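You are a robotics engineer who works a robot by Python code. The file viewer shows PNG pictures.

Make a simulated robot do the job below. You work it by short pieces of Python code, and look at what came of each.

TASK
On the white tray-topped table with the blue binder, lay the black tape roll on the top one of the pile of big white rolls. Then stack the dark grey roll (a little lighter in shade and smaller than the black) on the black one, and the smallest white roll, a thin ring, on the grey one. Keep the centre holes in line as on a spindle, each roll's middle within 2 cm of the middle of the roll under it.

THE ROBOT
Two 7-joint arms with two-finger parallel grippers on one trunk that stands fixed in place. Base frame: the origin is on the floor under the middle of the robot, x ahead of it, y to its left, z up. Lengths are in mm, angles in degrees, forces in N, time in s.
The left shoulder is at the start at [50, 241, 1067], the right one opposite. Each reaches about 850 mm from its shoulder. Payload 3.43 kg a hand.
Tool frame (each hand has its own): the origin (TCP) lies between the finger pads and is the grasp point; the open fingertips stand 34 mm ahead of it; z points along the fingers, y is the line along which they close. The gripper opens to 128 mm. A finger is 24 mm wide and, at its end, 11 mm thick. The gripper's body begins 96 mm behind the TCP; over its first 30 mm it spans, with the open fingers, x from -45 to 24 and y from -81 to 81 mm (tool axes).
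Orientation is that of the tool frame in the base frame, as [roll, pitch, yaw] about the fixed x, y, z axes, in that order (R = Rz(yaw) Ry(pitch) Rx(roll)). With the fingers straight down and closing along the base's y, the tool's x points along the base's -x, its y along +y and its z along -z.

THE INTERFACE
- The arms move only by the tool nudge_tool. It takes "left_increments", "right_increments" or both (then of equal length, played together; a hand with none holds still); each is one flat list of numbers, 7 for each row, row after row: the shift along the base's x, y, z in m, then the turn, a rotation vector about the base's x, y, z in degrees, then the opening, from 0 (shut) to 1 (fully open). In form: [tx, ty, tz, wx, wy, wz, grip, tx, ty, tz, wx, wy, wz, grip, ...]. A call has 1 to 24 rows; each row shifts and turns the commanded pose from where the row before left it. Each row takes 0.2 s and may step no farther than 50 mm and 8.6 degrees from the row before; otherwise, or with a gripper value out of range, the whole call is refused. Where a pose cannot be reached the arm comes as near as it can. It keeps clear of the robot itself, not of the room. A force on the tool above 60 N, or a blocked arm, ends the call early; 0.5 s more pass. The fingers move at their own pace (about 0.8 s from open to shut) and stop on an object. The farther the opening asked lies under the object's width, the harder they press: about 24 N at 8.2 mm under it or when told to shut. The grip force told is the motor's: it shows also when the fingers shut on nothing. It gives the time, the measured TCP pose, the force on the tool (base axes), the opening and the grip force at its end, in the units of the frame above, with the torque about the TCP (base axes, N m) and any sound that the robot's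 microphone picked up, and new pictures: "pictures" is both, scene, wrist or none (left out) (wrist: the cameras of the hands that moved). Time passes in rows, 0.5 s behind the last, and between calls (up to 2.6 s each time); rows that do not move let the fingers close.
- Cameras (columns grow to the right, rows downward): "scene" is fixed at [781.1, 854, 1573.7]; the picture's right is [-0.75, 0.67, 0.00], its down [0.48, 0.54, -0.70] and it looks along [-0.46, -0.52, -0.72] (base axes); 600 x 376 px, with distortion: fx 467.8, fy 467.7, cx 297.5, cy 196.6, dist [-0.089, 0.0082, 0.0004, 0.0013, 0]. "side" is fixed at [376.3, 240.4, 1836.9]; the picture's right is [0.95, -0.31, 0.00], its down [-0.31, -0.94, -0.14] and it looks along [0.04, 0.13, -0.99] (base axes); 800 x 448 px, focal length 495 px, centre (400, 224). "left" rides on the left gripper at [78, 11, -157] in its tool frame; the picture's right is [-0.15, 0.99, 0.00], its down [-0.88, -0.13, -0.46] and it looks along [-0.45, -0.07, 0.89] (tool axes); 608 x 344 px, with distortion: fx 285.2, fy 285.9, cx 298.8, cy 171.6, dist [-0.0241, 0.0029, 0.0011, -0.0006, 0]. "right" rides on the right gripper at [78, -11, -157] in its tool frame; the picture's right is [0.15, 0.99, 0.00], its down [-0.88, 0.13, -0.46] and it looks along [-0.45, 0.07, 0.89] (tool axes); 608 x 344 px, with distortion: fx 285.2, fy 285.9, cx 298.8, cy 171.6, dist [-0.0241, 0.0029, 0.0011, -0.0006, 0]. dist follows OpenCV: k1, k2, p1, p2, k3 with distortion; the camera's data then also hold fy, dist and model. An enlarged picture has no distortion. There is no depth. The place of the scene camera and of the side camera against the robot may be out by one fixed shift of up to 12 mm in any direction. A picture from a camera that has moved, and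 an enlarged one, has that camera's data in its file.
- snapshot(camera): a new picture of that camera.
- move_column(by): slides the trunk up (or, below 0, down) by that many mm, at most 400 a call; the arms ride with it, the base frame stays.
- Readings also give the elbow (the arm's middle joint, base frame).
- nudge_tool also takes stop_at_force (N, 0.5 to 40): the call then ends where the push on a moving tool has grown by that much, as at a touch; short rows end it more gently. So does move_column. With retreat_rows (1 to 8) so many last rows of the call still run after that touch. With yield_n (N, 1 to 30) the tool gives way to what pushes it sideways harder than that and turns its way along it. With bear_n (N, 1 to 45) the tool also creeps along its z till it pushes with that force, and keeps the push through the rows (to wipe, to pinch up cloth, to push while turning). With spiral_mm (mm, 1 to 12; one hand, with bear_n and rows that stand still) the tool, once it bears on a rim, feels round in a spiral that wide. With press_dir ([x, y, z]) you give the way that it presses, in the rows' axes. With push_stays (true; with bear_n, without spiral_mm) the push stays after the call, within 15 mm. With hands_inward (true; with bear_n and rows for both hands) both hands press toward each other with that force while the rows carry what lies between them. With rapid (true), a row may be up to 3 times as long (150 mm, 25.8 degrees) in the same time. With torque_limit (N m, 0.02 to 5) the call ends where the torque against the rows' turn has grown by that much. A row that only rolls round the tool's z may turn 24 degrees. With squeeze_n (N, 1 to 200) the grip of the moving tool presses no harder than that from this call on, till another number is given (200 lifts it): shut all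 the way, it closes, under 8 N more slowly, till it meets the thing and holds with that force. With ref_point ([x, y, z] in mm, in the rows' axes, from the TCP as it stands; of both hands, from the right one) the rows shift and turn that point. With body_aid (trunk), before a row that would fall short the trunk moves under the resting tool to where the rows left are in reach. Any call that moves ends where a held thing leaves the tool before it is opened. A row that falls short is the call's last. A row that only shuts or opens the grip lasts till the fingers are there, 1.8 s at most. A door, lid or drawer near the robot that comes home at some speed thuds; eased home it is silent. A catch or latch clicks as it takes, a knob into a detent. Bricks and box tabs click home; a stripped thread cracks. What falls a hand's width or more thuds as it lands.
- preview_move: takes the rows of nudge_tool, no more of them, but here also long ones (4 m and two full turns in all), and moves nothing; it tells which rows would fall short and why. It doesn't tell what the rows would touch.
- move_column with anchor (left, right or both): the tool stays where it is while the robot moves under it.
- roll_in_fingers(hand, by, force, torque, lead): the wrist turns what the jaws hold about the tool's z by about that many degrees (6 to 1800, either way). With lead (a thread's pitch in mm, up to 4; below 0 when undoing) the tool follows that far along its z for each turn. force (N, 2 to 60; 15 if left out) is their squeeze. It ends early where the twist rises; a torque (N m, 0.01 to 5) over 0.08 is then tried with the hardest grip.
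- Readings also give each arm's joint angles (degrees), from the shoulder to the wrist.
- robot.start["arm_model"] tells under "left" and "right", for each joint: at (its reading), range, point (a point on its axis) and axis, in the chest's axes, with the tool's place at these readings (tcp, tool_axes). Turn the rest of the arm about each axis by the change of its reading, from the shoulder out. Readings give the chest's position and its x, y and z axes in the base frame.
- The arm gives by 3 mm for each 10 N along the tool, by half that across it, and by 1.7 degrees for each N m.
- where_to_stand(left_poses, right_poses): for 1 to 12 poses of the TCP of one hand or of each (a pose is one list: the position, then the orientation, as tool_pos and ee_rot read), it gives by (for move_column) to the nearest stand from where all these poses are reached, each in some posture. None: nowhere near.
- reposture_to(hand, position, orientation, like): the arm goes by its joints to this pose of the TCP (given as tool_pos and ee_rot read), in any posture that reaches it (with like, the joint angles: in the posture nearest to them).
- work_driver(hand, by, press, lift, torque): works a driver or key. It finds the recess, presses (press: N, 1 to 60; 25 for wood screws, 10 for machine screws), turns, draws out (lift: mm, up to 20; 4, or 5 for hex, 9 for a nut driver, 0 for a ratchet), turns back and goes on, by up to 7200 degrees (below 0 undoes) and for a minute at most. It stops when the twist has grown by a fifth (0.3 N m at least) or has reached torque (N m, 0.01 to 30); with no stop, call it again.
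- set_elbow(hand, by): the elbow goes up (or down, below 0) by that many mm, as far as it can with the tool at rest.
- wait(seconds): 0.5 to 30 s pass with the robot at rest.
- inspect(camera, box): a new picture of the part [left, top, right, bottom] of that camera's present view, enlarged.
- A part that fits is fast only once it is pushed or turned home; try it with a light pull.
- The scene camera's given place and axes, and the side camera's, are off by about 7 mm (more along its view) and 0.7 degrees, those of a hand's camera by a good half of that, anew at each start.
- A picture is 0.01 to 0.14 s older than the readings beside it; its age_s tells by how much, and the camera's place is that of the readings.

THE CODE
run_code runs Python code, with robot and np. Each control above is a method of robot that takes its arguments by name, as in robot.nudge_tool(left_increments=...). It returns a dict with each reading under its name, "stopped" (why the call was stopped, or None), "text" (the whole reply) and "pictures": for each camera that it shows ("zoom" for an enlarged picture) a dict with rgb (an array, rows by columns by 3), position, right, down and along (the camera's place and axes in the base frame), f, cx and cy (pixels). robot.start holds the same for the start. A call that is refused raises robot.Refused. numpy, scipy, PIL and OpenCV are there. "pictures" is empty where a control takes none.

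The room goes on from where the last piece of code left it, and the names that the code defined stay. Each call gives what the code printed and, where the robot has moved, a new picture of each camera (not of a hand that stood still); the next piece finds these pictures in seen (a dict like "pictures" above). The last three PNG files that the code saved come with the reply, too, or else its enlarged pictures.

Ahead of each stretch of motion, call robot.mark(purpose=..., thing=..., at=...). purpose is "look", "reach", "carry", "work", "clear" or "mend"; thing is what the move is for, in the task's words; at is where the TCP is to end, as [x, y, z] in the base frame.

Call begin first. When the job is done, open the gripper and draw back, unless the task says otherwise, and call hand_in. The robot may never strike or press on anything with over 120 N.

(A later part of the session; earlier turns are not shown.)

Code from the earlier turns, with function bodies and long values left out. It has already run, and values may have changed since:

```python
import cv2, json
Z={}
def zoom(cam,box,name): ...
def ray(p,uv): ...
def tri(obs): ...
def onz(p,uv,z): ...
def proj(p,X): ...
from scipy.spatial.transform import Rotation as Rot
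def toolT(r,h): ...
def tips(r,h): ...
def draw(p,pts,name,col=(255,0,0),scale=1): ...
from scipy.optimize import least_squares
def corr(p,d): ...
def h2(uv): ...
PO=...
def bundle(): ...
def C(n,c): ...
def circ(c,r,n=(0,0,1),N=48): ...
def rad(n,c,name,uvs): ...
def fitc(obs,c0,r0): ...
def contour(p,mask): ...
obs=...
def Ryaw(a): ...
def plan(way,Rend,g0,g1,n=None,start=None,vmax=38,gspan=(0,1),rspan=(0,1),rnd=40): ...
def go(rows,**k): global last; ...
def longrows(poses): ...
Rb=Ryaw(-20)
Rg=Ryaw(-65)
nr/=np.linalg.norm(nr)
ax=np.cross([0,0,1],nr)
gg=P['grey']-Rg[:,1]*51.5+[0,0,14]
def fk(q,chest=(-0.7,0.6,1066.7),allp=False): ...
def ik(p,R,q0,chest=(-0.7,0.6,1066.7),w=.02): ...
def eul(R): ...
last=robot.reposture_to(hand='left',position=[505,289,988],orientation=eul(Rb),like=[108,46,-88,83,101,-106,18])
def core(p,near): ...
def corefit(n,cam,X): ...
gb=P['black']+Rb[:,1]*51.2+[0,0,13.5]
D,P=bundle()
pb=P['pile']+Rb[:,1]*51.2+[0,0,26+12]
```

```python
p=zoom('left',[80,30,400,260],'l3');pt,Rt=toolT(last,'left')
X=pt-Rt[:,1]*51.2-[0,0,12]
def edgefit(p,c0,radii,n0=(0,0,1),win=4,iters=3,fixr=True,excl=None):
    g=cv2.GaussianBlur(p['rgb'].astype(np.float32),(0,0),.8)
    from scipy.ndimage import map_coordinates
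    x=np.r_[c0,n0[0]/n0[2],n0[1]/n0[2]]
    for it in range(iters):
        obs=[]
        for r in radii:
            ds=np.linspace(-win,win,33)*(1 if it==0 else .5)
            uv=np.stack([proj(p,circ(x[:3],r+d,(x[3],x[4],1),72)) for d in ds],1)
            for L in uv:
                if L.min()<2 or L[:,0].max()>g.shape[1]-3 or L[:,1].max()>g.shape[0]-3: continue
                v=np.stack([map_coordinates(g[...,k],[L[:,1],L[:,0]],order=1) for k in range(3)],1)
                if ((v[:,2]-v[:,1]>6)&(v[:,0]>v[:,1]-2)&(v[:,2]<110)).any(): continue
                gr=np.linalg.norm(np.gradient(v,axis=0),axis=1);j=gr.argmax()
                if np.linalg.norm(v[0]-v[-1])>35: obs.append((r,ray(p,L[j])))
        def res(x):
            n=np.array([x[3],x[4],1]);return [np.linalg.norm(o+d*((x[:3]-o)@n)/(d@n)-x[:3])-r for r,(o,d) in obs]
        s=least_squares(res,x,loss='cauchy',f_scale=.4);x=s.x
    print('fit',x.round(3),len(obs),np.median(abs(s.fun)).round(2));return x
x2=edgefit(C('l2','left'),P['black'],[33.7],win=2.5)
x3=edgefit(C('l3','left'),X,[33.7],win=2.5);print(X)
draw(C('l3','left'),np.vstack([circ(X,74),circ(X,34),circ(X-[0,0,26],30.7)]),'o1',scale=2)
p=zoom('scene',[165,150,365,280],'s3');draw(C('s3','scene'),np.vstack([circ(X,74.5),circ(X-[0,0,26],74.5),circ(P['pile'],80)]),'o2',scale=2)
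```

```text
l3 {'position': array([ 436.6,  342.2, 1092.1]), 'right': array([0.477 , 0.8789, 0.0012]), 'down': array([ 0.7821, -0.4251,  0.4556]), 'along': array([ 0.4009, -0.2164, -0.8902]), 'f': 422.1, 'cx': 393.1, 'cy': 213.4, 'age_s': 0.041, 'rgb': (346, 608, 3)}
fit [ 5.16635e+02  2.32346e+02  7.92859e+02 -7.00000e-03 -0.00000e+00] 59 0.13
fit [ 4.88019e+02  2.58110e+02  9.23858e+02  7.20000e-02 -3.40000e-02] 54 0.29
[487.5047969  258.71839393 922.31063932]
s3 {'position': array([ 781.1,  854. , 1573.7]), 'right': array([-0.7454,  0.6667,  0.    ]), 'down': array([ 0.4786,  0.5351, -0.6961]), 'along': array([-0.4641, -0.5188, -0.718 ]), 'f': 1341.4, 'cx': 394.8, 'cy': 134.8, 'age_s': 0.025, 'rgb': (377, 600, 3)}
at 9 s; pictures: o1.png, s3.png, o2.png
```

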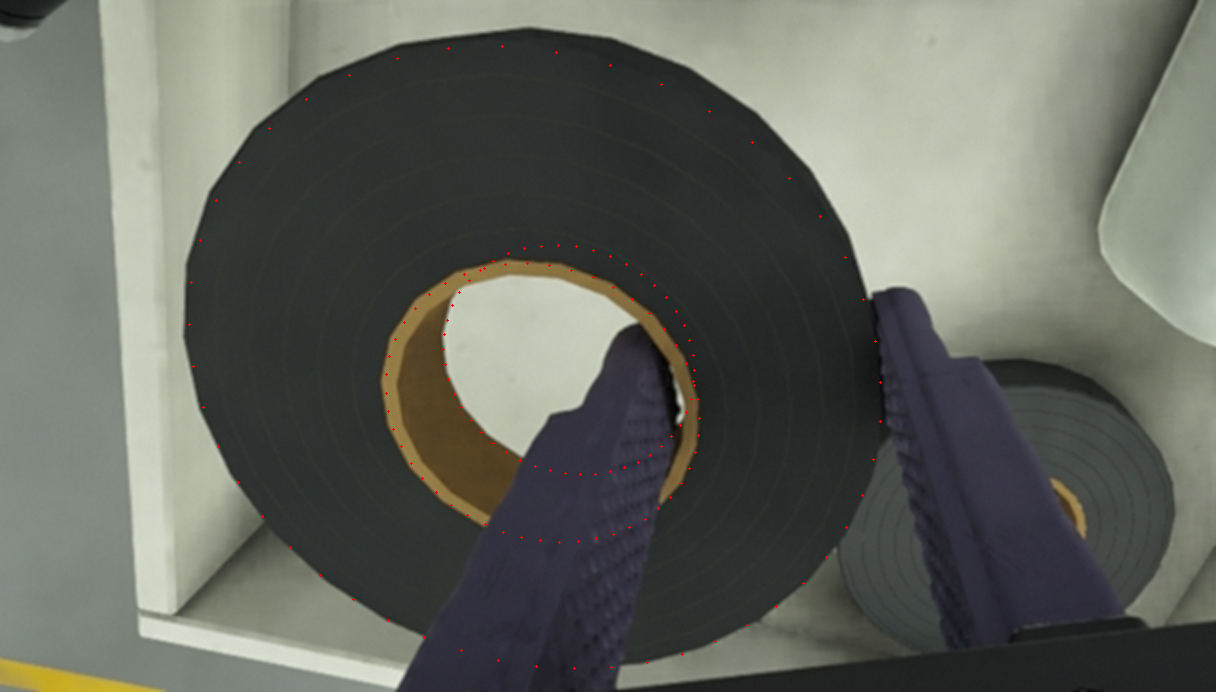

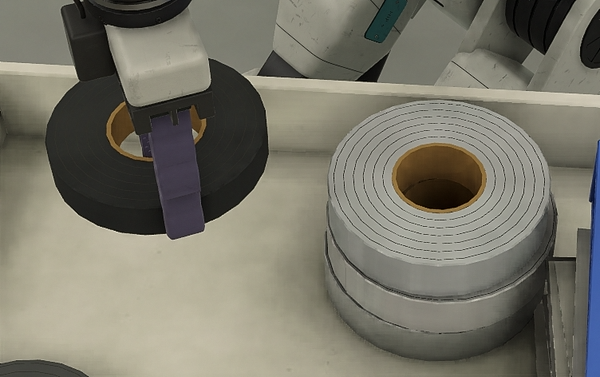

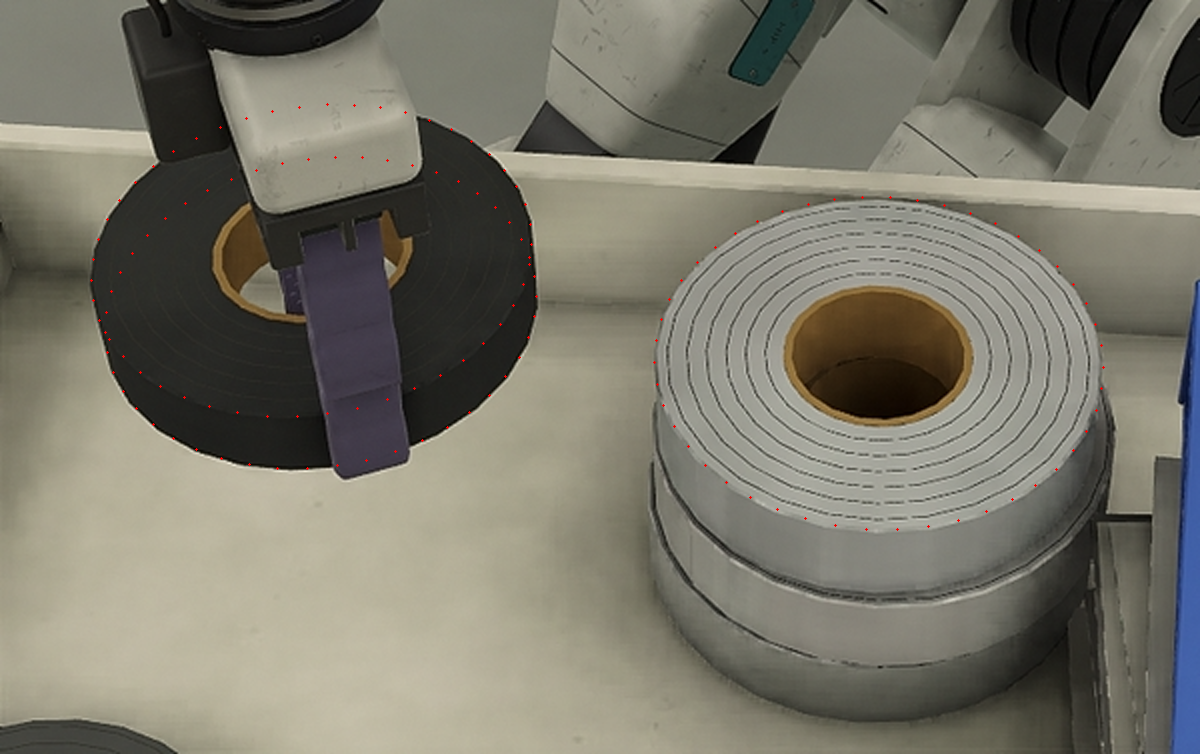

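```python
go(plan([pb+[0,0,30],pb+[0,0,7]],Rb,0,0,n=9,rnd=18))
if last['stopped'] is None:
    d=(pb+[0,0,-3]-toolT(last,'left')[0])/1000
    go([float(x) for x in list(d/6)+[0,0,0,0]]*6,stop_at_force=3)
print(pb)
```

```text
{'stopped': None, 't': 11.4, 'left_tool_pos': [355.3, 429.8, 912.5], 'left_ee_rot': [-179.8, -0.2, 160.4], 'left_force': [-0.2, -0.6, -1.7], 'left_wrist_torque': [0.07, -0.04, -0.01], 'left_opening': 48.0, 'left_grip_force': 24.0, 'left_joint angles': [98.0, 86.2, -82.7, 113.2, 96.8, -103.9, 8.2], 'left_elbow': [89.7, 549.7, 1077.7], 'chest position': [0.2, -0.7, 1067.5]}
{'stopped': "stopped in row 5 (left hand): the force on the tool changed by as much as was asked; the commanded pose now lies on the row's line, as far along as the tool got", 't': 12.8, 'left_tool_pos': [356.1, 431.8, 909.0], 'left_ee_rot': [-179.8, -0.1, 160.4], 'left_force': [-1.0, -0.5, -0.4], 'left_wrist_torque': [0.01, -0.03, 0.05], 'left_opening': 48.0, 'left_grip_force': 24.2, 'left_joint angles': [97.4, 86.5, -83.0, 113.3, 96.5, -103.1, 8.0], 'left_elbow': [87.0, 547.4, 1076.8], 'chest position': [0.1, -0.8, 1067.4]}
[355.10235126 431.581129   906.11434774]
at 13 s; pictures: scene, left, side
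```

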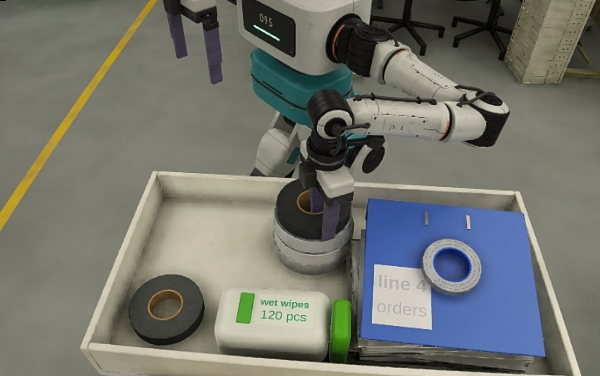

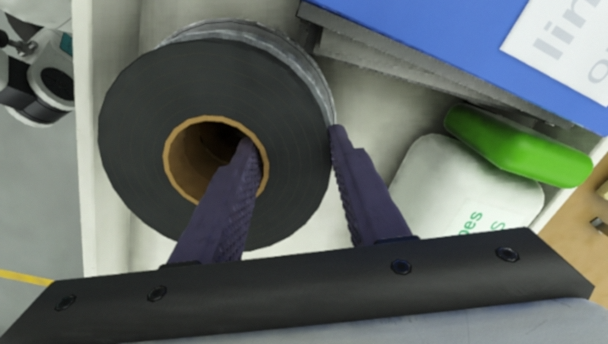

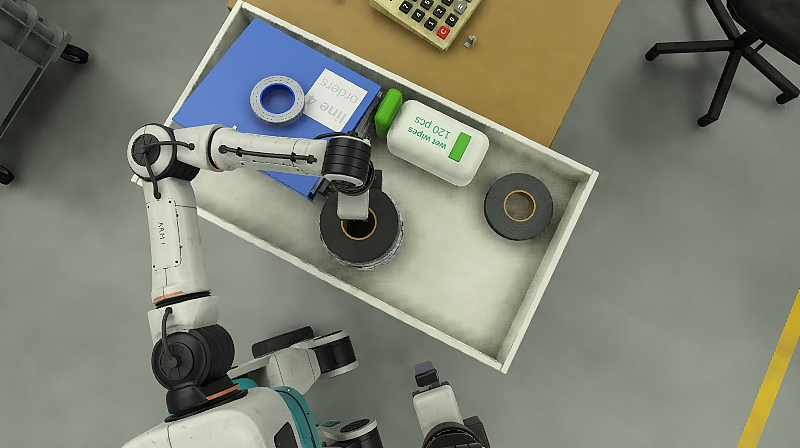

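```python
p=zoom('scene',[255,165,375,285],'s4');draw(C('s4','scene'),np.vstack([circ(P['pile'],80),circ(P['pile']+[0,0,27],74.5)]),'s4',scale=2)
p=zoom('side',[305,170,420,280],'si4')
gg=P['grey']-Rg[:,1]*50+[0,0,13]
pt=toolT(last,'left')[0]
print(gg,robot.preview_move(left_increments=longrows([(pt+[0,0,55],Rb),(gg+[-20,0,130],Rg),(gg+[0,0,50],Rg),(gg,Rg),(gg+[0,0,80],Rg),(gg+[-60,0,165],Rg),(P['pile']-Rg[:,1]*50+[0,0,95],Rg),(P['pile']-Rg[:,1]*50+[0,0,62],Rg)]))['text'])
```

```text
s4 {'position': array([ 781.1,  854. , 1573.7]), 'right': array([-0.7454,  0.6667,  0.    ]), 'down': array([ 0.4786,  0.5351, -0.6961]), 'along': array([-0.4641, -0.5188, -0.718 ]), 'f': 1461.2, 'cx': 245.0, 'cy': 98.8, 'age_s': 0.041, 'rgb': (377, 600, 3)}
si4 {'position': array([ 376.3,  240.4, 1836.9]), 'right': array([ 0.9513, -0.3084,  0.    ]), 'down': array([-0.3055, -0.9425, -0.1357]), 'along': array([ 0.0418,  0.1291, -0.9907]), 'f': 2015.7, 'cx': 552.7, 'cy': 219.9, 'age_s': 0.041, 'rgb': (448, 800, 3)}
[623.53078195 308.18951837 803.63713683] every row is in reach
at 13 s; pictures: scene, side, s4.png, si4.png
```

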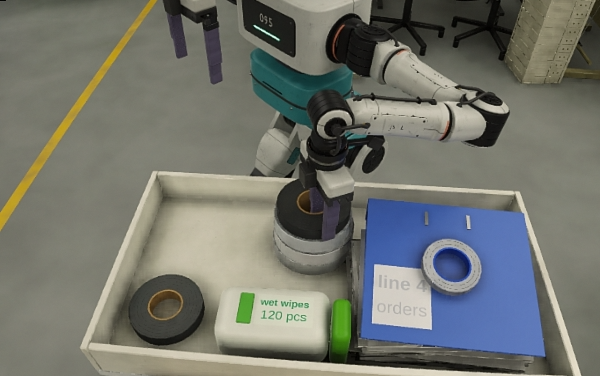

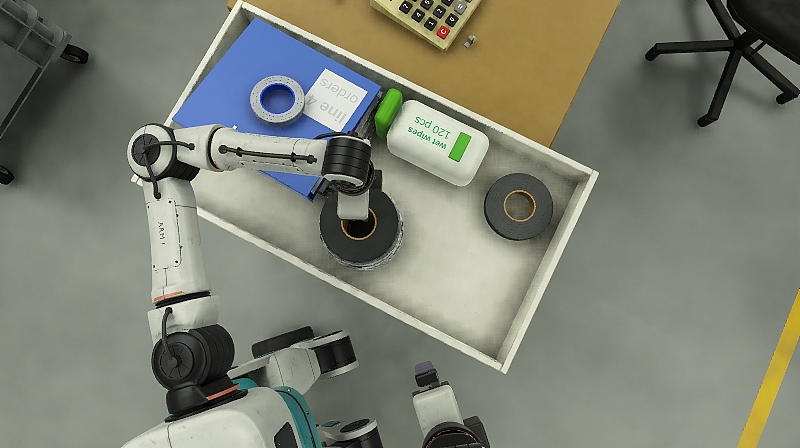

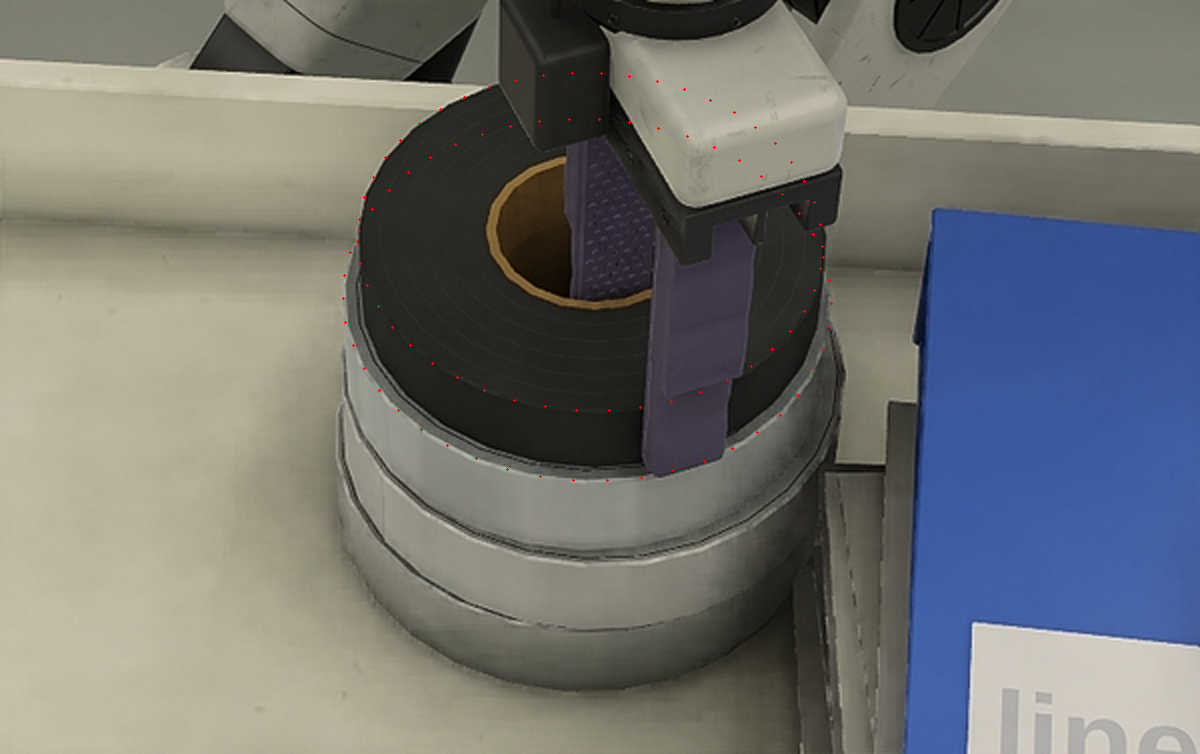

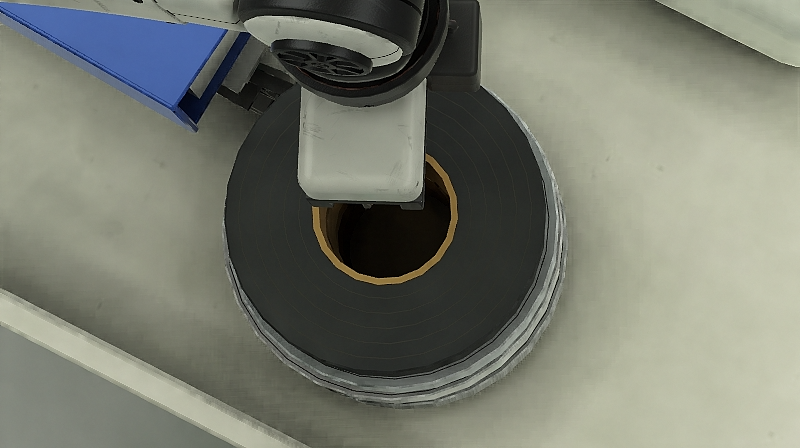

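```python
robot.mark(purpose='clear',thing='black tape roll',at=[float(x) for x in pt])
go([0,0,0,0,0,0,.56])
if last['left_opening']>66:
    robot.mark(purpose='reach',thing='dark grey roll',at=[float(x) for x in gg])
    go(plan([pt+[0,0,68],gg+[-35,15,120],gg+[0,0,45]],Rg,.56,.56,n=15,rnd=32,rspan=(.15,.9)))
```

```text
{'stopped': None, 't': 13.6, 'left_tool_pos': [356.1, 431.8, 909.0], 'left_ee_rot': [-179.8, -0.1, 160.4], 'left_force': [0.8, 0.4, 0.2], 'left_mean force': [-0.36, 0.21, -0.23], 'left_wrist_torque': [-0.01, 0.0, -0.01], 'left_opening': 71.8, 'left_grip_force': 0.1, 'left_joint angles': [97.4, 86.5, -83.0, 113.3, 96.4, -103.1, 8.0], 'left_elbow': [87.0, 547.4, 1076.8], 'right_mean force': [-0.27, -0.23, -0.17], 'chest position': [0.1, -0.8, 1067.5]}
{'stopped': None, 't': 17.1, 'left_tool_pos': [622.9, 308.0, 847.8], 'left_ee_rot': [180.0, -0.2, 114.9], 'left_force': [0.4, -0.1, 0.0], 'left_wrist_torque': [0.02, -0.03, -0.01], 'left_opening': 71.8, 'left_grip_force': 0.0, 'left_joint angles': [89.0, 29.2, -84.1, 46.3, 85.5, -93.3, -48.2], 'left_elbow': [327.9, 375.6, 1069.5], 'chest position': [-0.1, -0.8, 1070.7]}
at 17 s; pictures: scene, left, side
```

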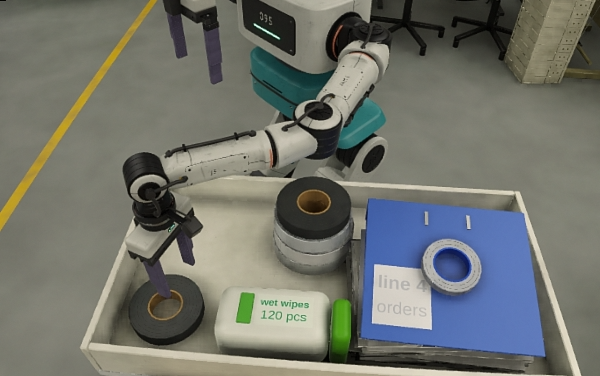

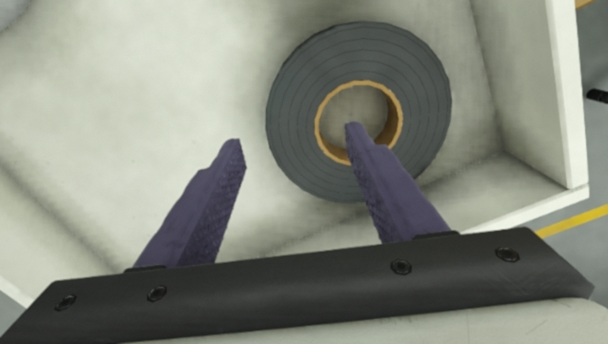

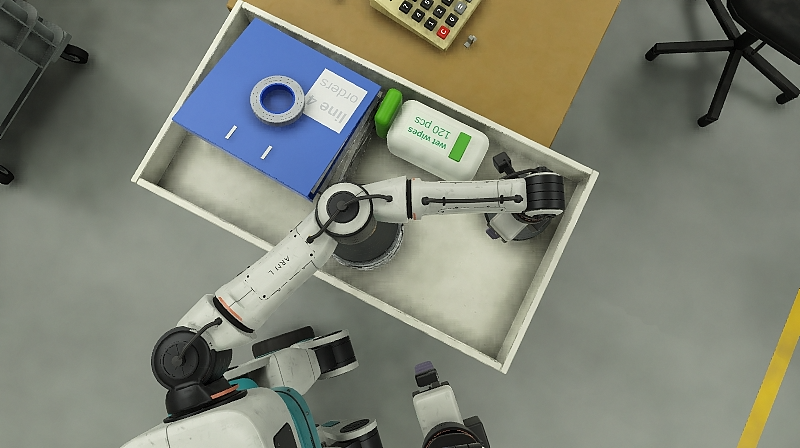

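```python
p=zoom('left',[200,10,480,215],'l5')
corefit('l5','left',P['grey']);edgefit(C('l5','left'),P['grey'],[34],win=2.5)
draw(C('l5','left'),np.vstack([circ(P['grey'],71.3),circ(P['grey'],34),circ(P['grey']-[0,0,26],30.5)]),'l5',scale=2)
p=zoom('scene',[255,165,375,285],'s5');corefit('s5','scene',P['pile']+[0,0,27]);corefit('sc_pile','scene',P['pile'])
print(P['grey'],P['pile'])
```

```text
l5 {'position': array([ 600.4,  382.2, 1004.7]), 'right': array([ 9.586e-01,  2.849e-01, -9.000e-04]), 'down': array([ 0.2545, -0.8548,  0.4523]), 'along': array([ 0.1281, -0.4338, -0.8919]), 'f': 473.5, 'cx': 233.4, 'cy': 273.0, 'age_s': 0.038, 'rgb': (346, 608, 3)}
l5 [667.7 329.7  32.2] rms 2.3 [331.2 195.3]
fit [6.68514e+02 3.29104e+02 7.90096e+02 4.00000e-03 5.00000e-03] 60 0.13
s5 {'position': array([ 781.1,  854. , 1573.7]), 'right': array([-0.7454,  0.6667,  0.    ]), 'down': array([ 0.4786,  0.5351, -0.6961]), 'along': array([-0.4641, -0.5188, -0.718 ]), 'f': 1461.2, 'cx': 245.0, 'cy': 98.8, 'age_s': 0.054, 'rgb': (377, 600, 3)}
s5 [336.1 383.3  33.9] rms 0.24 [295.8 114.6]
sc_pile [338.  383.5  33.8] rms 0.22 [292.2 123.4]
[668.8461713  329.32043146 790.63713683] [337.59091992 383.46886682 868.11434774]
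at 17 s; pictures: l5.png, s5.png
```

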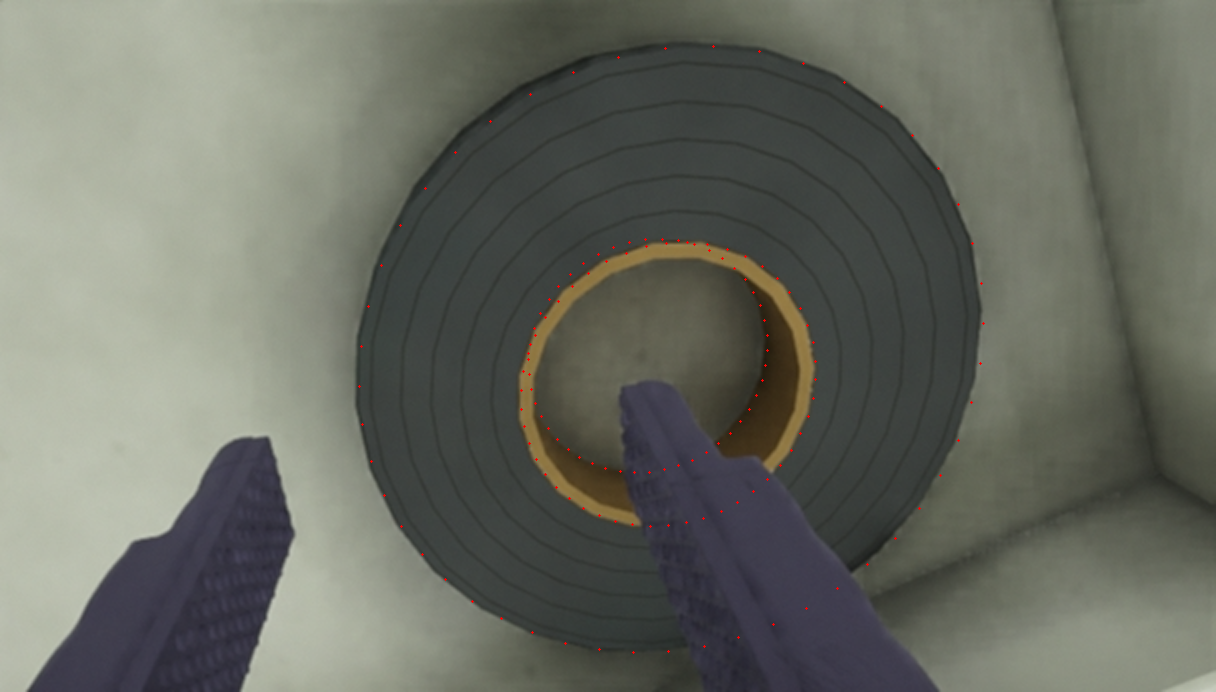

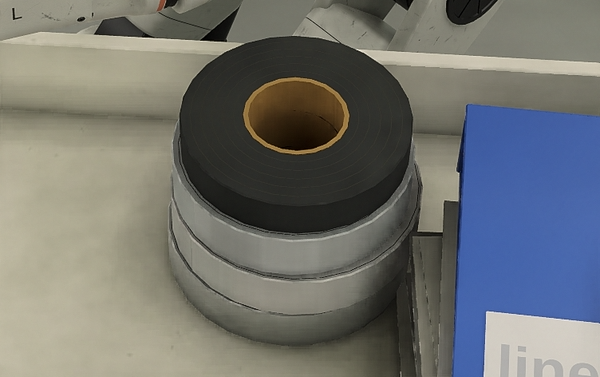

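```python
gg=np.array([668.6,329.2,790.3])-Rg[:,1]*49.8+[0,0,12.7]
robot.mark(purpose='reach',thing='dark grey roll',at=[float(x) for x in gg])
go(plan([gg],Rg,.56,.56,n=5))
if last['stopped'] is None and abs(last['left_force'][2])<3:
    go([0,0,0,0,0,0,0])
print(gg)
```

```text
{'stopped': None, 't': 18.4, 'left_tool_pos': [623.5, 308.5, 803.1], 'left_ee_rot': [179.9, 0.2, 115.0], 'left_force': [-0.6, 0.1, 0.6], 'left_wrist_torque': [0.04, 0.02, 0.01], 'left_opening': 71.8, 'left_grip_force': 0.0, 'left_joint angles': [84.5, 29.1, -83.8, 45.8, 84.2, -88.9, -48.6], 'left_elbow': [329.1, 373.8, 1044.4], 'chest position': [-0.0, -0.7, 1070.8]}
{'stopped': None, 't': 19.7, 'left_tool_pos': [623.6, 308.2, 803.3], 'left_ee_rot': [180.0, 0.3, 114.9], 'left_force': [-0.1, -0.1, 0.0], 'left_mean force': [-0.15, 0.19, -0.13], 'left_wrist_torque': [0.03, 0.0, -0.04], 'left_opening': 43.2, 'left_grip_force': 23.8, 'left_joint angles': [84.5, 29.0, -83.7, 45.6, 84.2, -89.0, -48.7], 'left_elbow': [329.1, 373.8, 1044.4], 'right_mean force': [-0.13, -0.1, -0.06], 'chest position': [-0.1, -0.8, 1070.8]}
[623.46587221 308.15361057 803.        ]
at 20 s; pictures: scene, left, side
```

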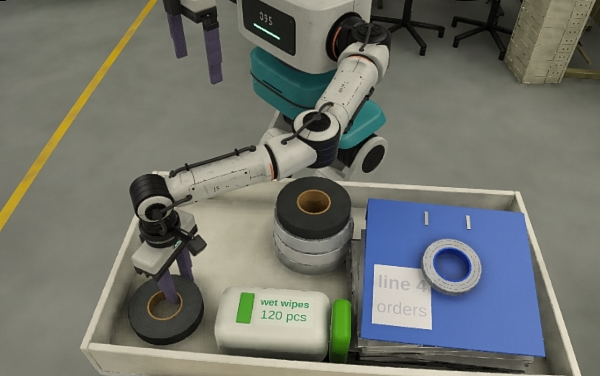

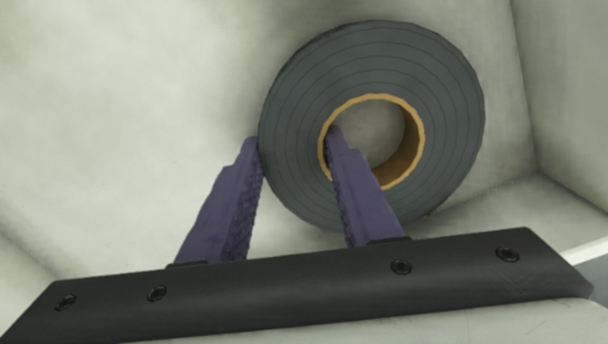

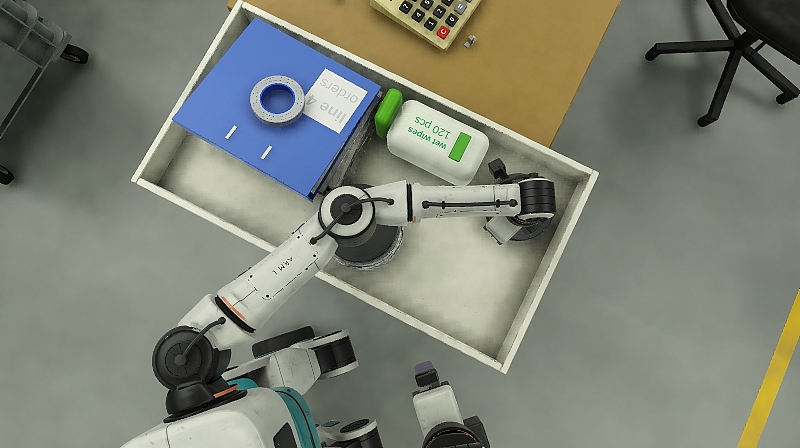

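```python
ctr=np.array([337.4,384.3,0])
pg=ctr-Rg[:,1]*49.8+[0,0,936.5]
p0=toolT(last,'left')[0]
rows=plan([p0+[0,0,110],p0+[-85,12,165],pg+[0,0,30],pg+[0,0,7]],Rg,0,0,n=19,rnd=25)
pv=robot.preview_move(left_increments=rows)['text'];print(pv)
if 'every row' in pv:
    robot.mark(purpose='carry',thing='dark grey roll',at=[float(x) for x in pg])
    go(rows)
print(pg)
```

```text
every row is in reach
{'stopped': None, 't': 23.9, 'left_tool_pos': [292.1, 361.7, 942.8], 'left_ee_rot': [-179.8, 0.0, 114.8], 'left_force': [-0.3, -1.2, -1.1], 'left_wrist_torque': [-0.03, 0.05, 0.01], 'left_opening': 42.8, 'left_grip_force': 23.8, 'left_joint angles': [103.4, 87.8, -78.6, 130.1, 107.2, -108.4, -19.9], 'left_elbow': [81.3, 550.5, 1080.3], 'chest position': [-0.3, 0.5, 1067.6]}
[292.26587221 363.25361057 936.5       ]
at 24 s; pictures: scene, left, side
```

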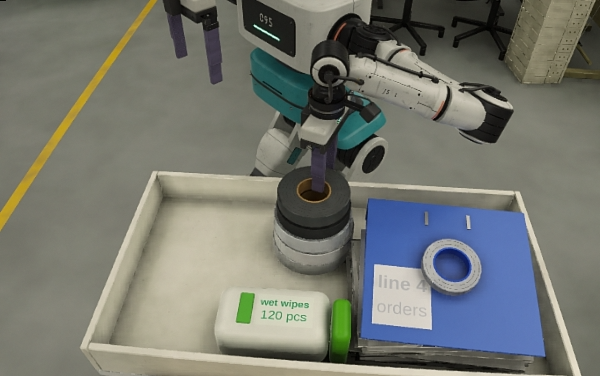

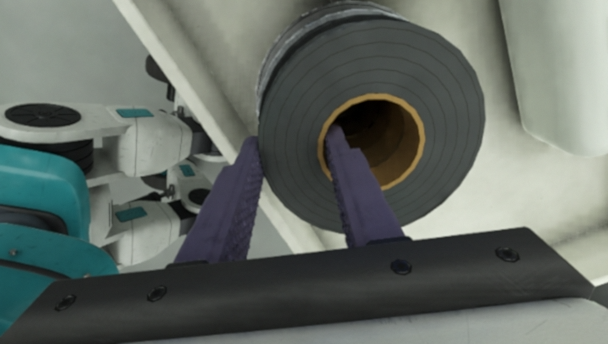

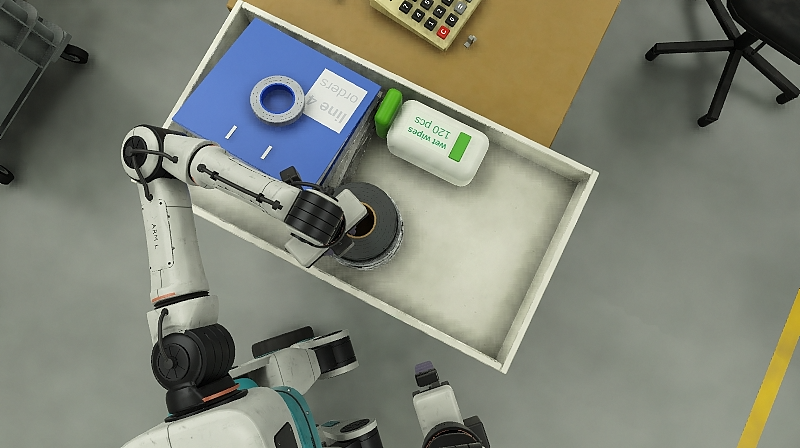

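```python
d=(pg+[0,0,-4]-toolT(last,'left')[0])/1000
go([float(x) for x in list(d/6)+[0,0,0,0]]*6,stop_at_force=3)
p=zoom('scene',[255,155,375,285],'s6');draw(C('s6','scene'),np.vstack([circ(ctr+[0,0,923.5],71.3),circ(ctr+[0,0,896.5],74.5)]),'s6',scale=2)
```

```text
{'stopped': "stopped in row 5 (left hand): the force on the tool changed by as much as was asked; the commanded pose now lies on the row's line, as far along as the tool got", 't': 25.3, 'left_tool_pos': [292.6, 363.7, 938.9], 'left_ee_rot': [-179.8, 0.0, 114.8], 'left_force': [0.8, -0.8, -1.5], 'left_wrist_torque': [0.0, 0.08, 0.02], 'left_opening': 42.8, 'left_grip_force': 23.4, 'left_joint angles': [102.8, 88.2, -78.8, 130.4, 106.6, -107.8, -20.1], 'left_elbow': [76.3, 548.4, 1077.9], 'chest position': [-0.4, 0.5, 1067.5]}
s6 {'position': array([ 781.1,  854. , 1573.7]), 'right': array([-0.7454,  0.6667,  0.    ]), 'down': array([ 0.4786,  0.5351, -0.6961]), 'along': array([-0.4641, -0.5188, -0.718 ]), 'f': 1348.6, 'cx': 249.2, 'cy': 120.2, 'age_s': 0.038, 'rgb': (377, 600, 3)}
at 25 s; pictures: scene, left, side, s6.png
```

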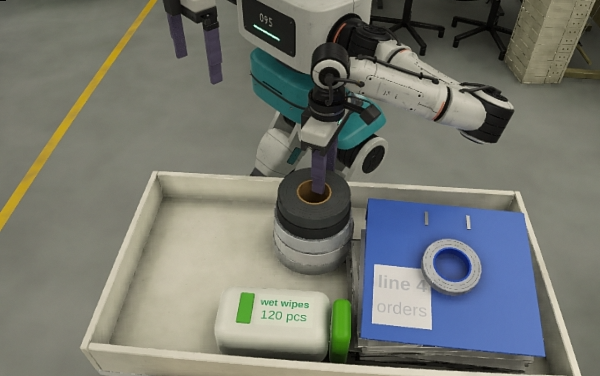

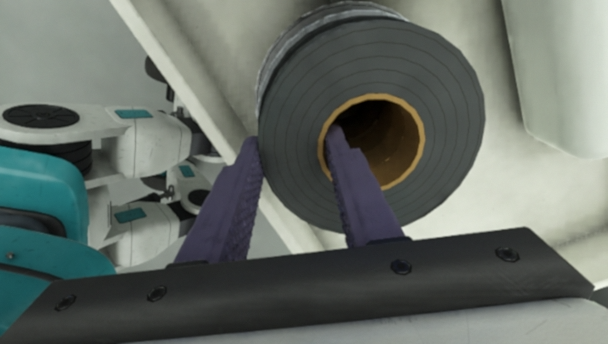

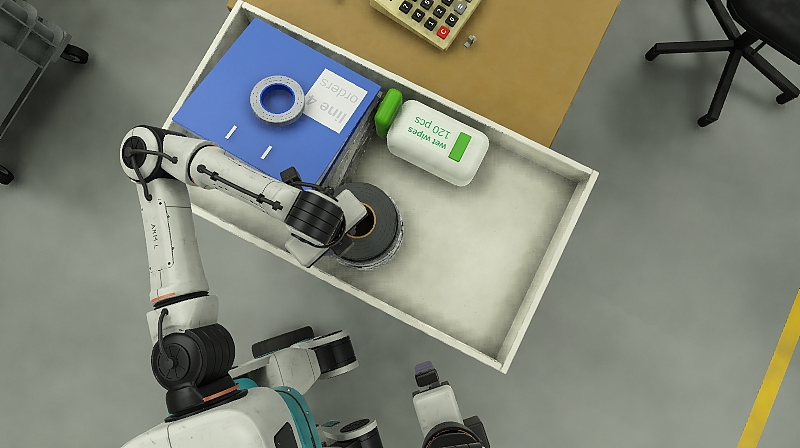

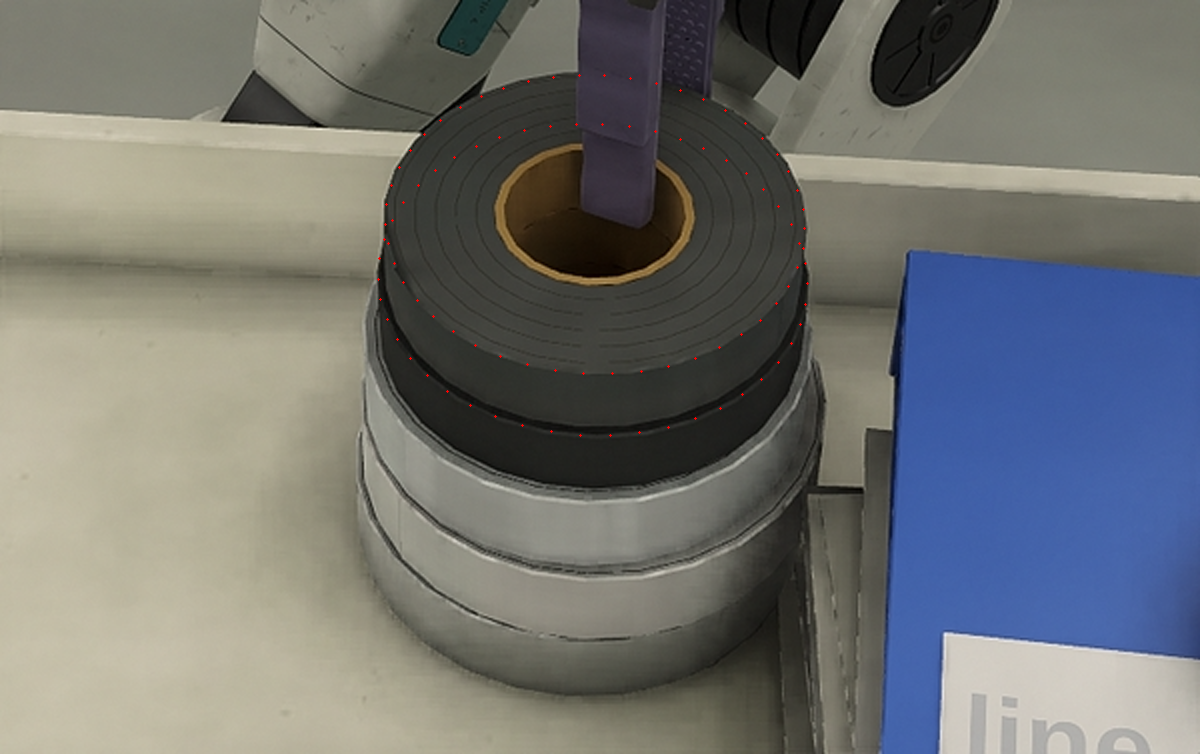

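```python
pt=toolT(last,'left')[0]
Rtilt=Rot.from_rotvec(ax/np.linalg.norm(ax)*np.arccos(nr[2])).as_matrix()
Rr=Rtilt@Rg
for dz in(0,70,100,130):
    o=np.array([0,0,-dz])
    ps=([(pt+[0,0,50],Rg)] if dz==0 else [])+[(P['ring']+nr*70+o,Rr),(P['ring']+nr*20+o,Rr),(P['ring']+nr*20+[0,0,60]+o,Rr),(ctr+[0,0,990]+o,Rg),(ctr+[0,0,962]+o,Rg),(ctr+[0,0,1060]+o,Rg)]
    print(dz,robot.preview_move(left_increments=longrows(ps))['text'])
```

```text
0 left hand would fall short: row 2, 3, 4, 5 (row 2: joint 1, 6 at its end (1 is at the shoulder); short by 276.0 mm and 9.0 degrees; another posture of the arm reaches the last pose; with body_aid the robot looks for a place from which the rows are in reach)
70 every row is in reach
100 every row is in reach
130 every row is in reach
at 25 s; pictures: scene, side
```

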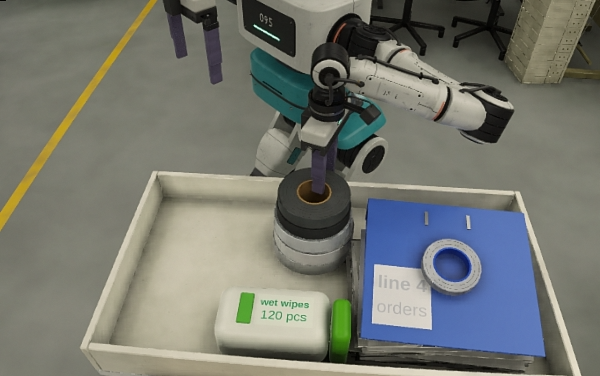

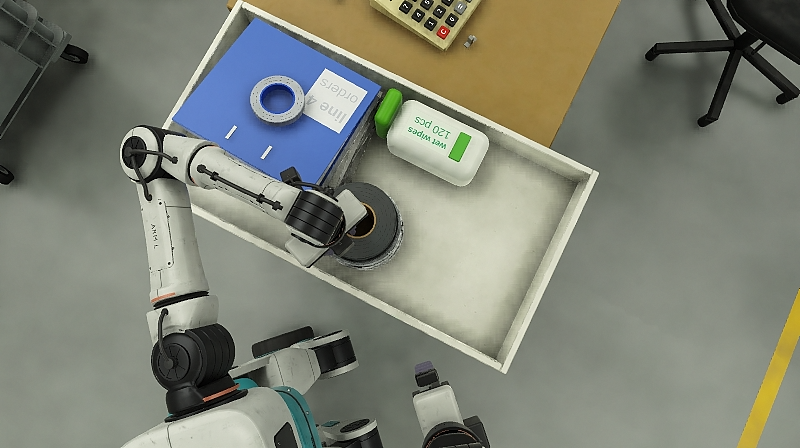

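```python
robot.mark(purpose='clear',thing='dark grey roll',at=[float(x) for x in pt+[0,0,100]])
go([0,0,0,0,0,0,.56])
if last['left_opening']>66:
    last=robot.move_column(by=100);print(last['stopped'],last['left_tool_pos'],last['chest position'])
    gr=P['ring']+nr*20
    rows=plan([P['ring']+nr*100+[0,-40,0],P['ring']+nr*60],Rr,.56,1,n=12,gspan=(0,.6),rspan=(0,.9))
    pv=robot.preview_move(left_increments=rows)['text'];print(pv)
    if 'every row' in pv and last['left_tool_pos'][2]>1020:
        robot.mark(purpose='reach',thing='smallest white roll (thin ring)',at=[float(x) for x in gr])
        go(rows)
print(P['ring']+nr*60,eul(Rr))
```

```text
{'stopped': None, 't': 26.1, 'left_tool_pos': [292.5, 363.4, 938.9], 'left_ee_rot': [179.8, -0.2, 114.9], 'left_force': [-0.1, 0.3, 0.2], 'left_mean force': [-0.19, 0.06, -0.54], 'left_wrist_torque': [-0.04, 0.0, 0.03], 'left_opening': 72.0, 'left_grip_force': 0.1, 'left_joint angles': [102.9, 88.2, -78.8, 130.8, 106.3, -107.8, -19.9], 'left_elbow': [76.3, 548.4, 1077.9], 'right_mean force': [-0.27, 0.06, -0.24], 'chest position': [-0.4, 0.4, 1067.6]}
None [291.2, 363.3, 1038.0] [0.3, 1.1, 1167.7]
every row is in reach
{'stopped': None, 't': 30.8, 'left_tool_pos': [269.2, 670.9, 965.5], 'left_ee_rot': [-169.6, 3.1, 115.7], 'left_force': [-0.6, -0.3, 0.0], 'left_wrist_torque': [0.0, 0.0, -0.01], 'left_opening': 128.1, 'left_grip_force': 0.0, 'left_joint angles': [91.0, 95.1, -85.0, 69.2, 90.7, -106.1, -90.1], 'left_elbow': [42.9, 550.1, 1167.0], 'chest position': [0.5, 0.6, 1166.2]}
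[267.6426745  671.49691449 964.45350299] [-169.67094897163125, 2.8756820353536705, 115.25996658132657]
at 31 s; pictures: scene, right, left, side
```

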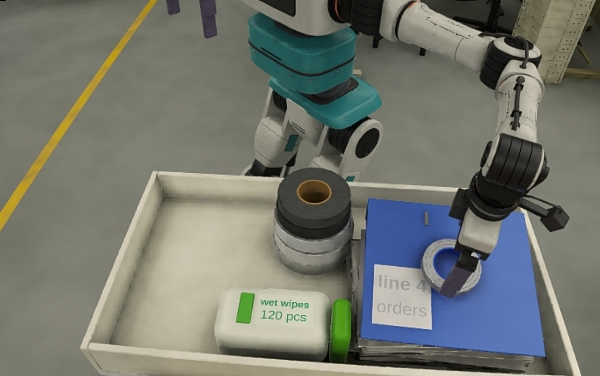

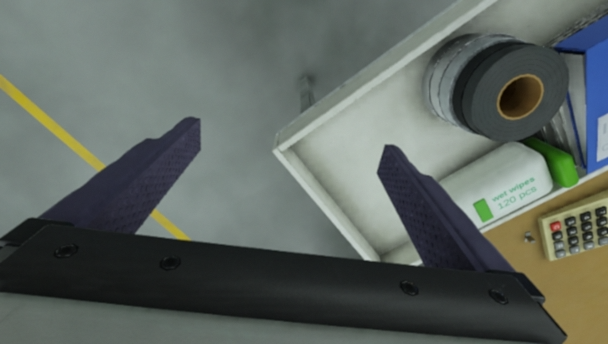

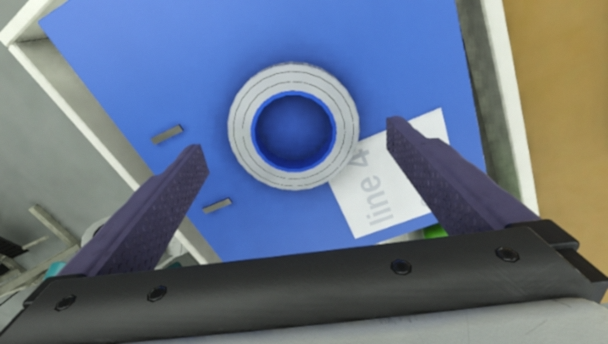

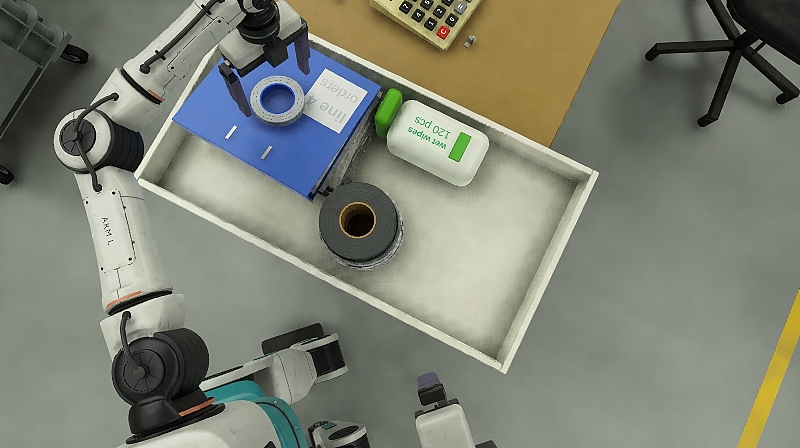

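```python
p=zoom('left',[140,45,460,245],'l7')
x=edgefit(C('l7','left'),P['ring'],[34],n0=nr,win=3)
im=Z['l7']['rgb'].astype(int);m=(im[...,2]-im[...,0])>35
c0=tuple(float(v) for v in proj(C('l7','left'),P['ring'])[0])
k=[k for k in contour(Z['l7'],m) if cv2.pointPolygonTest(k,c0,False)>0][-1]
ob=[(C('si_ring','side'),0,obs[0][2]),(C('sc_ring','scene'),0,obs[1][2]),(C('l_ring','left'),0,obs[4][2]),(C('l7','left'),0,k[::8,0])]
print(fitc(ob,P['ring'],[34])[0])
print('label',tri([(C('si_ring','side'),(691,22)),(C('left0','left'),(567,139)),(corr(seen['left'],D['left']),(441,107.5))]),tri([(C('si_ring','side'),(779,438)),(C('left0','left'),(467,150)),(corr(seen['left'],D['left']),(354,238))]))
draw(C('l7','left'),np.vstack([circ(P['ring'],53,nr),circ(P['ring'],34,nr),circ(P['ring']-19*nr,30.5,nr)]),'l7',scale=2)
draw(C('l_ring','left'),np.vstack([circ(P['ring'],53,nr),circ(P['ring'],34,nr),circ(P['ring']-19*nr,53,nr),circ(P['ring']-19*nr,30.5,nr)]),'o1',scale=2)
zoom('scene',[255,155,375,285],'s7');zoom('side',[305,170,420,280],'si7')
a=corefit('s7','scene',ctr+[0,0,924]);b=corefit('si7','side',ctr+[0,0,924]);print(tri([(C('s7','scene'),a),(C('si7','side'),b)]))
import os;os.remove('s7.png');os.remove('si7.png')
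```

```text
l7 {'position': array([ 266.7,  763.4, 1113.8]), 'right': array([ 0.9439,  0.2817, -0.1724]), 'down': array([ 0.3301, -0.7903,  0.5163]), 'along': array([ 0.0091, -0.5442, -0.839 ]), 'f': 488.1, 'cx': 301.5, 'cy': 219.3, 'age_s': 0.027, 'rgb': (346, 608, 3)}
fit [ 2.58580e+02  6.63842e+02  9.04958e+02 -7.20000e-02  9.70000e-01] 72 0.09
[2.59805e+02 6.62884e+02 9.08280e+02 1.55000e-01 1.41000e-01 3.38790e+01]
label (array([365.8, 710.9, 870.1]), [array([-0.1,  0.8,  0.4]), array([-0.3, -0.5, -0.6]), array([ 0.3, -0.3,  0.2])]) (array([351.9, 564.3, 890.3]), [array([0.7, 0.6, 0.2]), array([ 0.1, -0.4, -0.2]), array([-0.8, -0.3, -0. ])])
s7 {'position': array([ 781.1,  854. , 1573.7]), 'right': array([-0.7454,  0.6667,  0.    ]), 'down': array([ 0.4786,  0.5351, -0.6961]), 'along': array([-0.4641, -0.5188, -0.718 ]), 'f': 1348.6, 'cx': 249.2, 'cy': 120.2, 'age_s': 0.043, 'rgb': (377, 600, 3)}
si7 {'position': array([ 376.3,  240.4, 1836.9]), 'right': array([ 0.9513, -0.3084,  0.    ]), 'down': array([-0.3055, -0.9425, -0.1357]), 'along': array([ 0.0418,  0.1291, -0.9907]), 'f': 2015.7, 'cx': 552.7, 'cy': 219.9, 'age_s': 0.044, 'rgb': (448, 800, 3)}
s7 [336.5 383.3  33.9] rms 0.26 [297.  105.9]
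si7 [336.8 384.8  33.8] rms 0.16 [379.4 203.5]
(array([337.1, 384.4, 925.2]), [array([ 0.3, -0.2, -0. ]), array([-0.3,  0.2,  0. ])])
at 31 s; pictures: l7.png, o1.png
```

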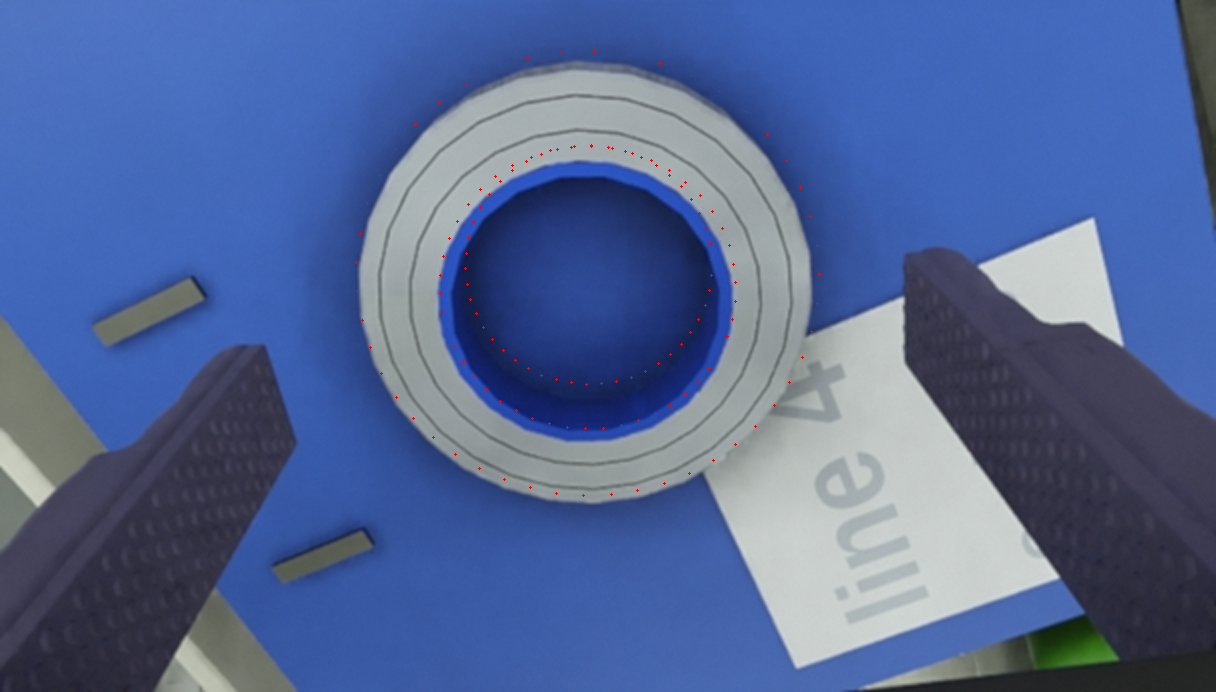

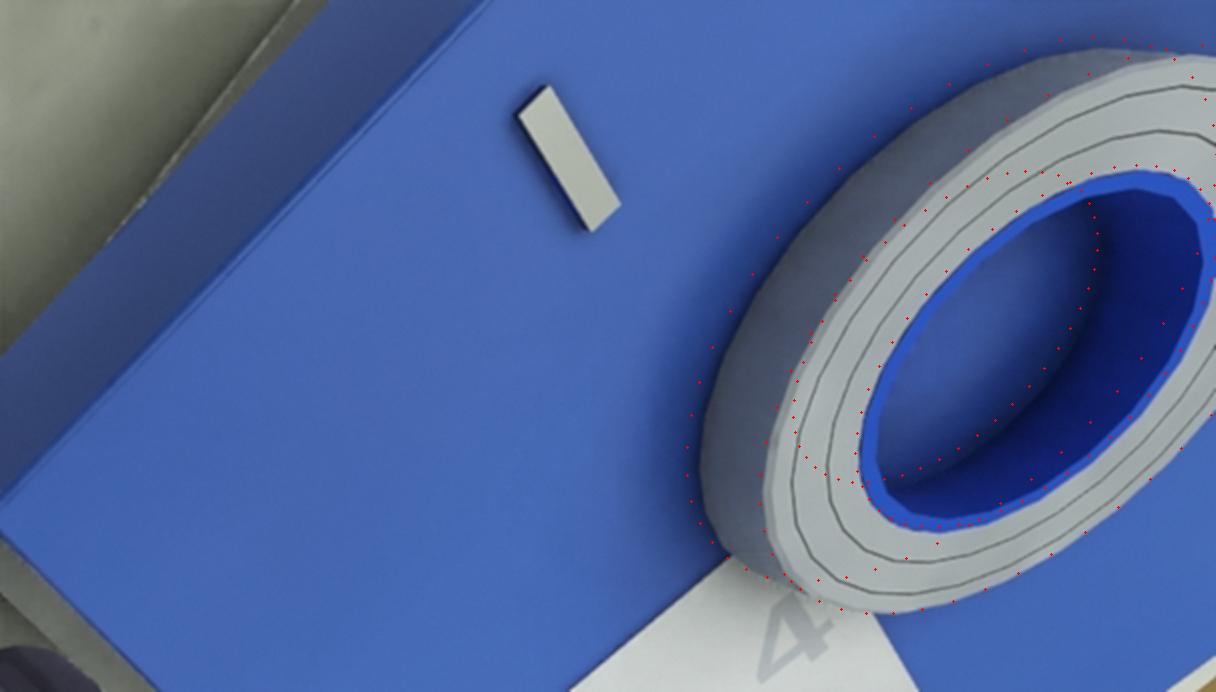

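```python
rc=np.array([259.3,661.8,907.3]);gr=rc+nr*20.3
robot.mark(purpose='reach',thing='smallest white roll (thin ring)',at=[float(x) for x in gr])
go(plan([gr],Rr,1,1,n=5))
if last['stopped'] is None and abs(last['left_force'][2])<3:
    go([0,0,0,0,0,0,0],squeeze_n=15)
print(gr)
```

```text
{'stopped': None, 't': 32.0, 'left_tool_pos': [260.4, 665.8, 926.8], 'left_ee_rot': [-169.6, 3.0, 115.1], 'left_force': [-1.0, -0.6, 0.1], 'left_wrist_torque': [-0.04, 0.0, -0.01], 'left_opening': 128.1, 'left_grip_force': 0.1, 'left_joint angles': [87.3, 97.5, -89.4, 73.0, 93.9, -98.4, -89.5], 'left_elbow': [29.5, 549.3, 1169.4], 'chest position': [0.5, 0.6, 1166.2]}
{'stopped': None, 't': 33.6, 'left_tool_pos': [260.9, 665.7, 926.9], 'left_ee_rot': [-169.7, 2.7, 115.1], 'left_force': [0.2, 0.4, 1.3], 'left_mean force': [0.26, -0.16, 0.29], 'left_wrist_torque': [-0.05, -0.09, -0.04], 'left_opening': 102.4, 'left_grip_force': 14.2, 'left_joint angles': [87.3, 97.5, -89.4, 73.2, 93.7, -98.4, -89.3], 'left_elbow': [29.5, 549.3, 1169.4], 'right_mean force': [-0.12, -0.14, 0.14], 'chest position': [0.5, 0.6, 1166.2]}
[262.16422759 664.25932634 927.24587462]
at 34 s; pictures: scene, left, side
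```

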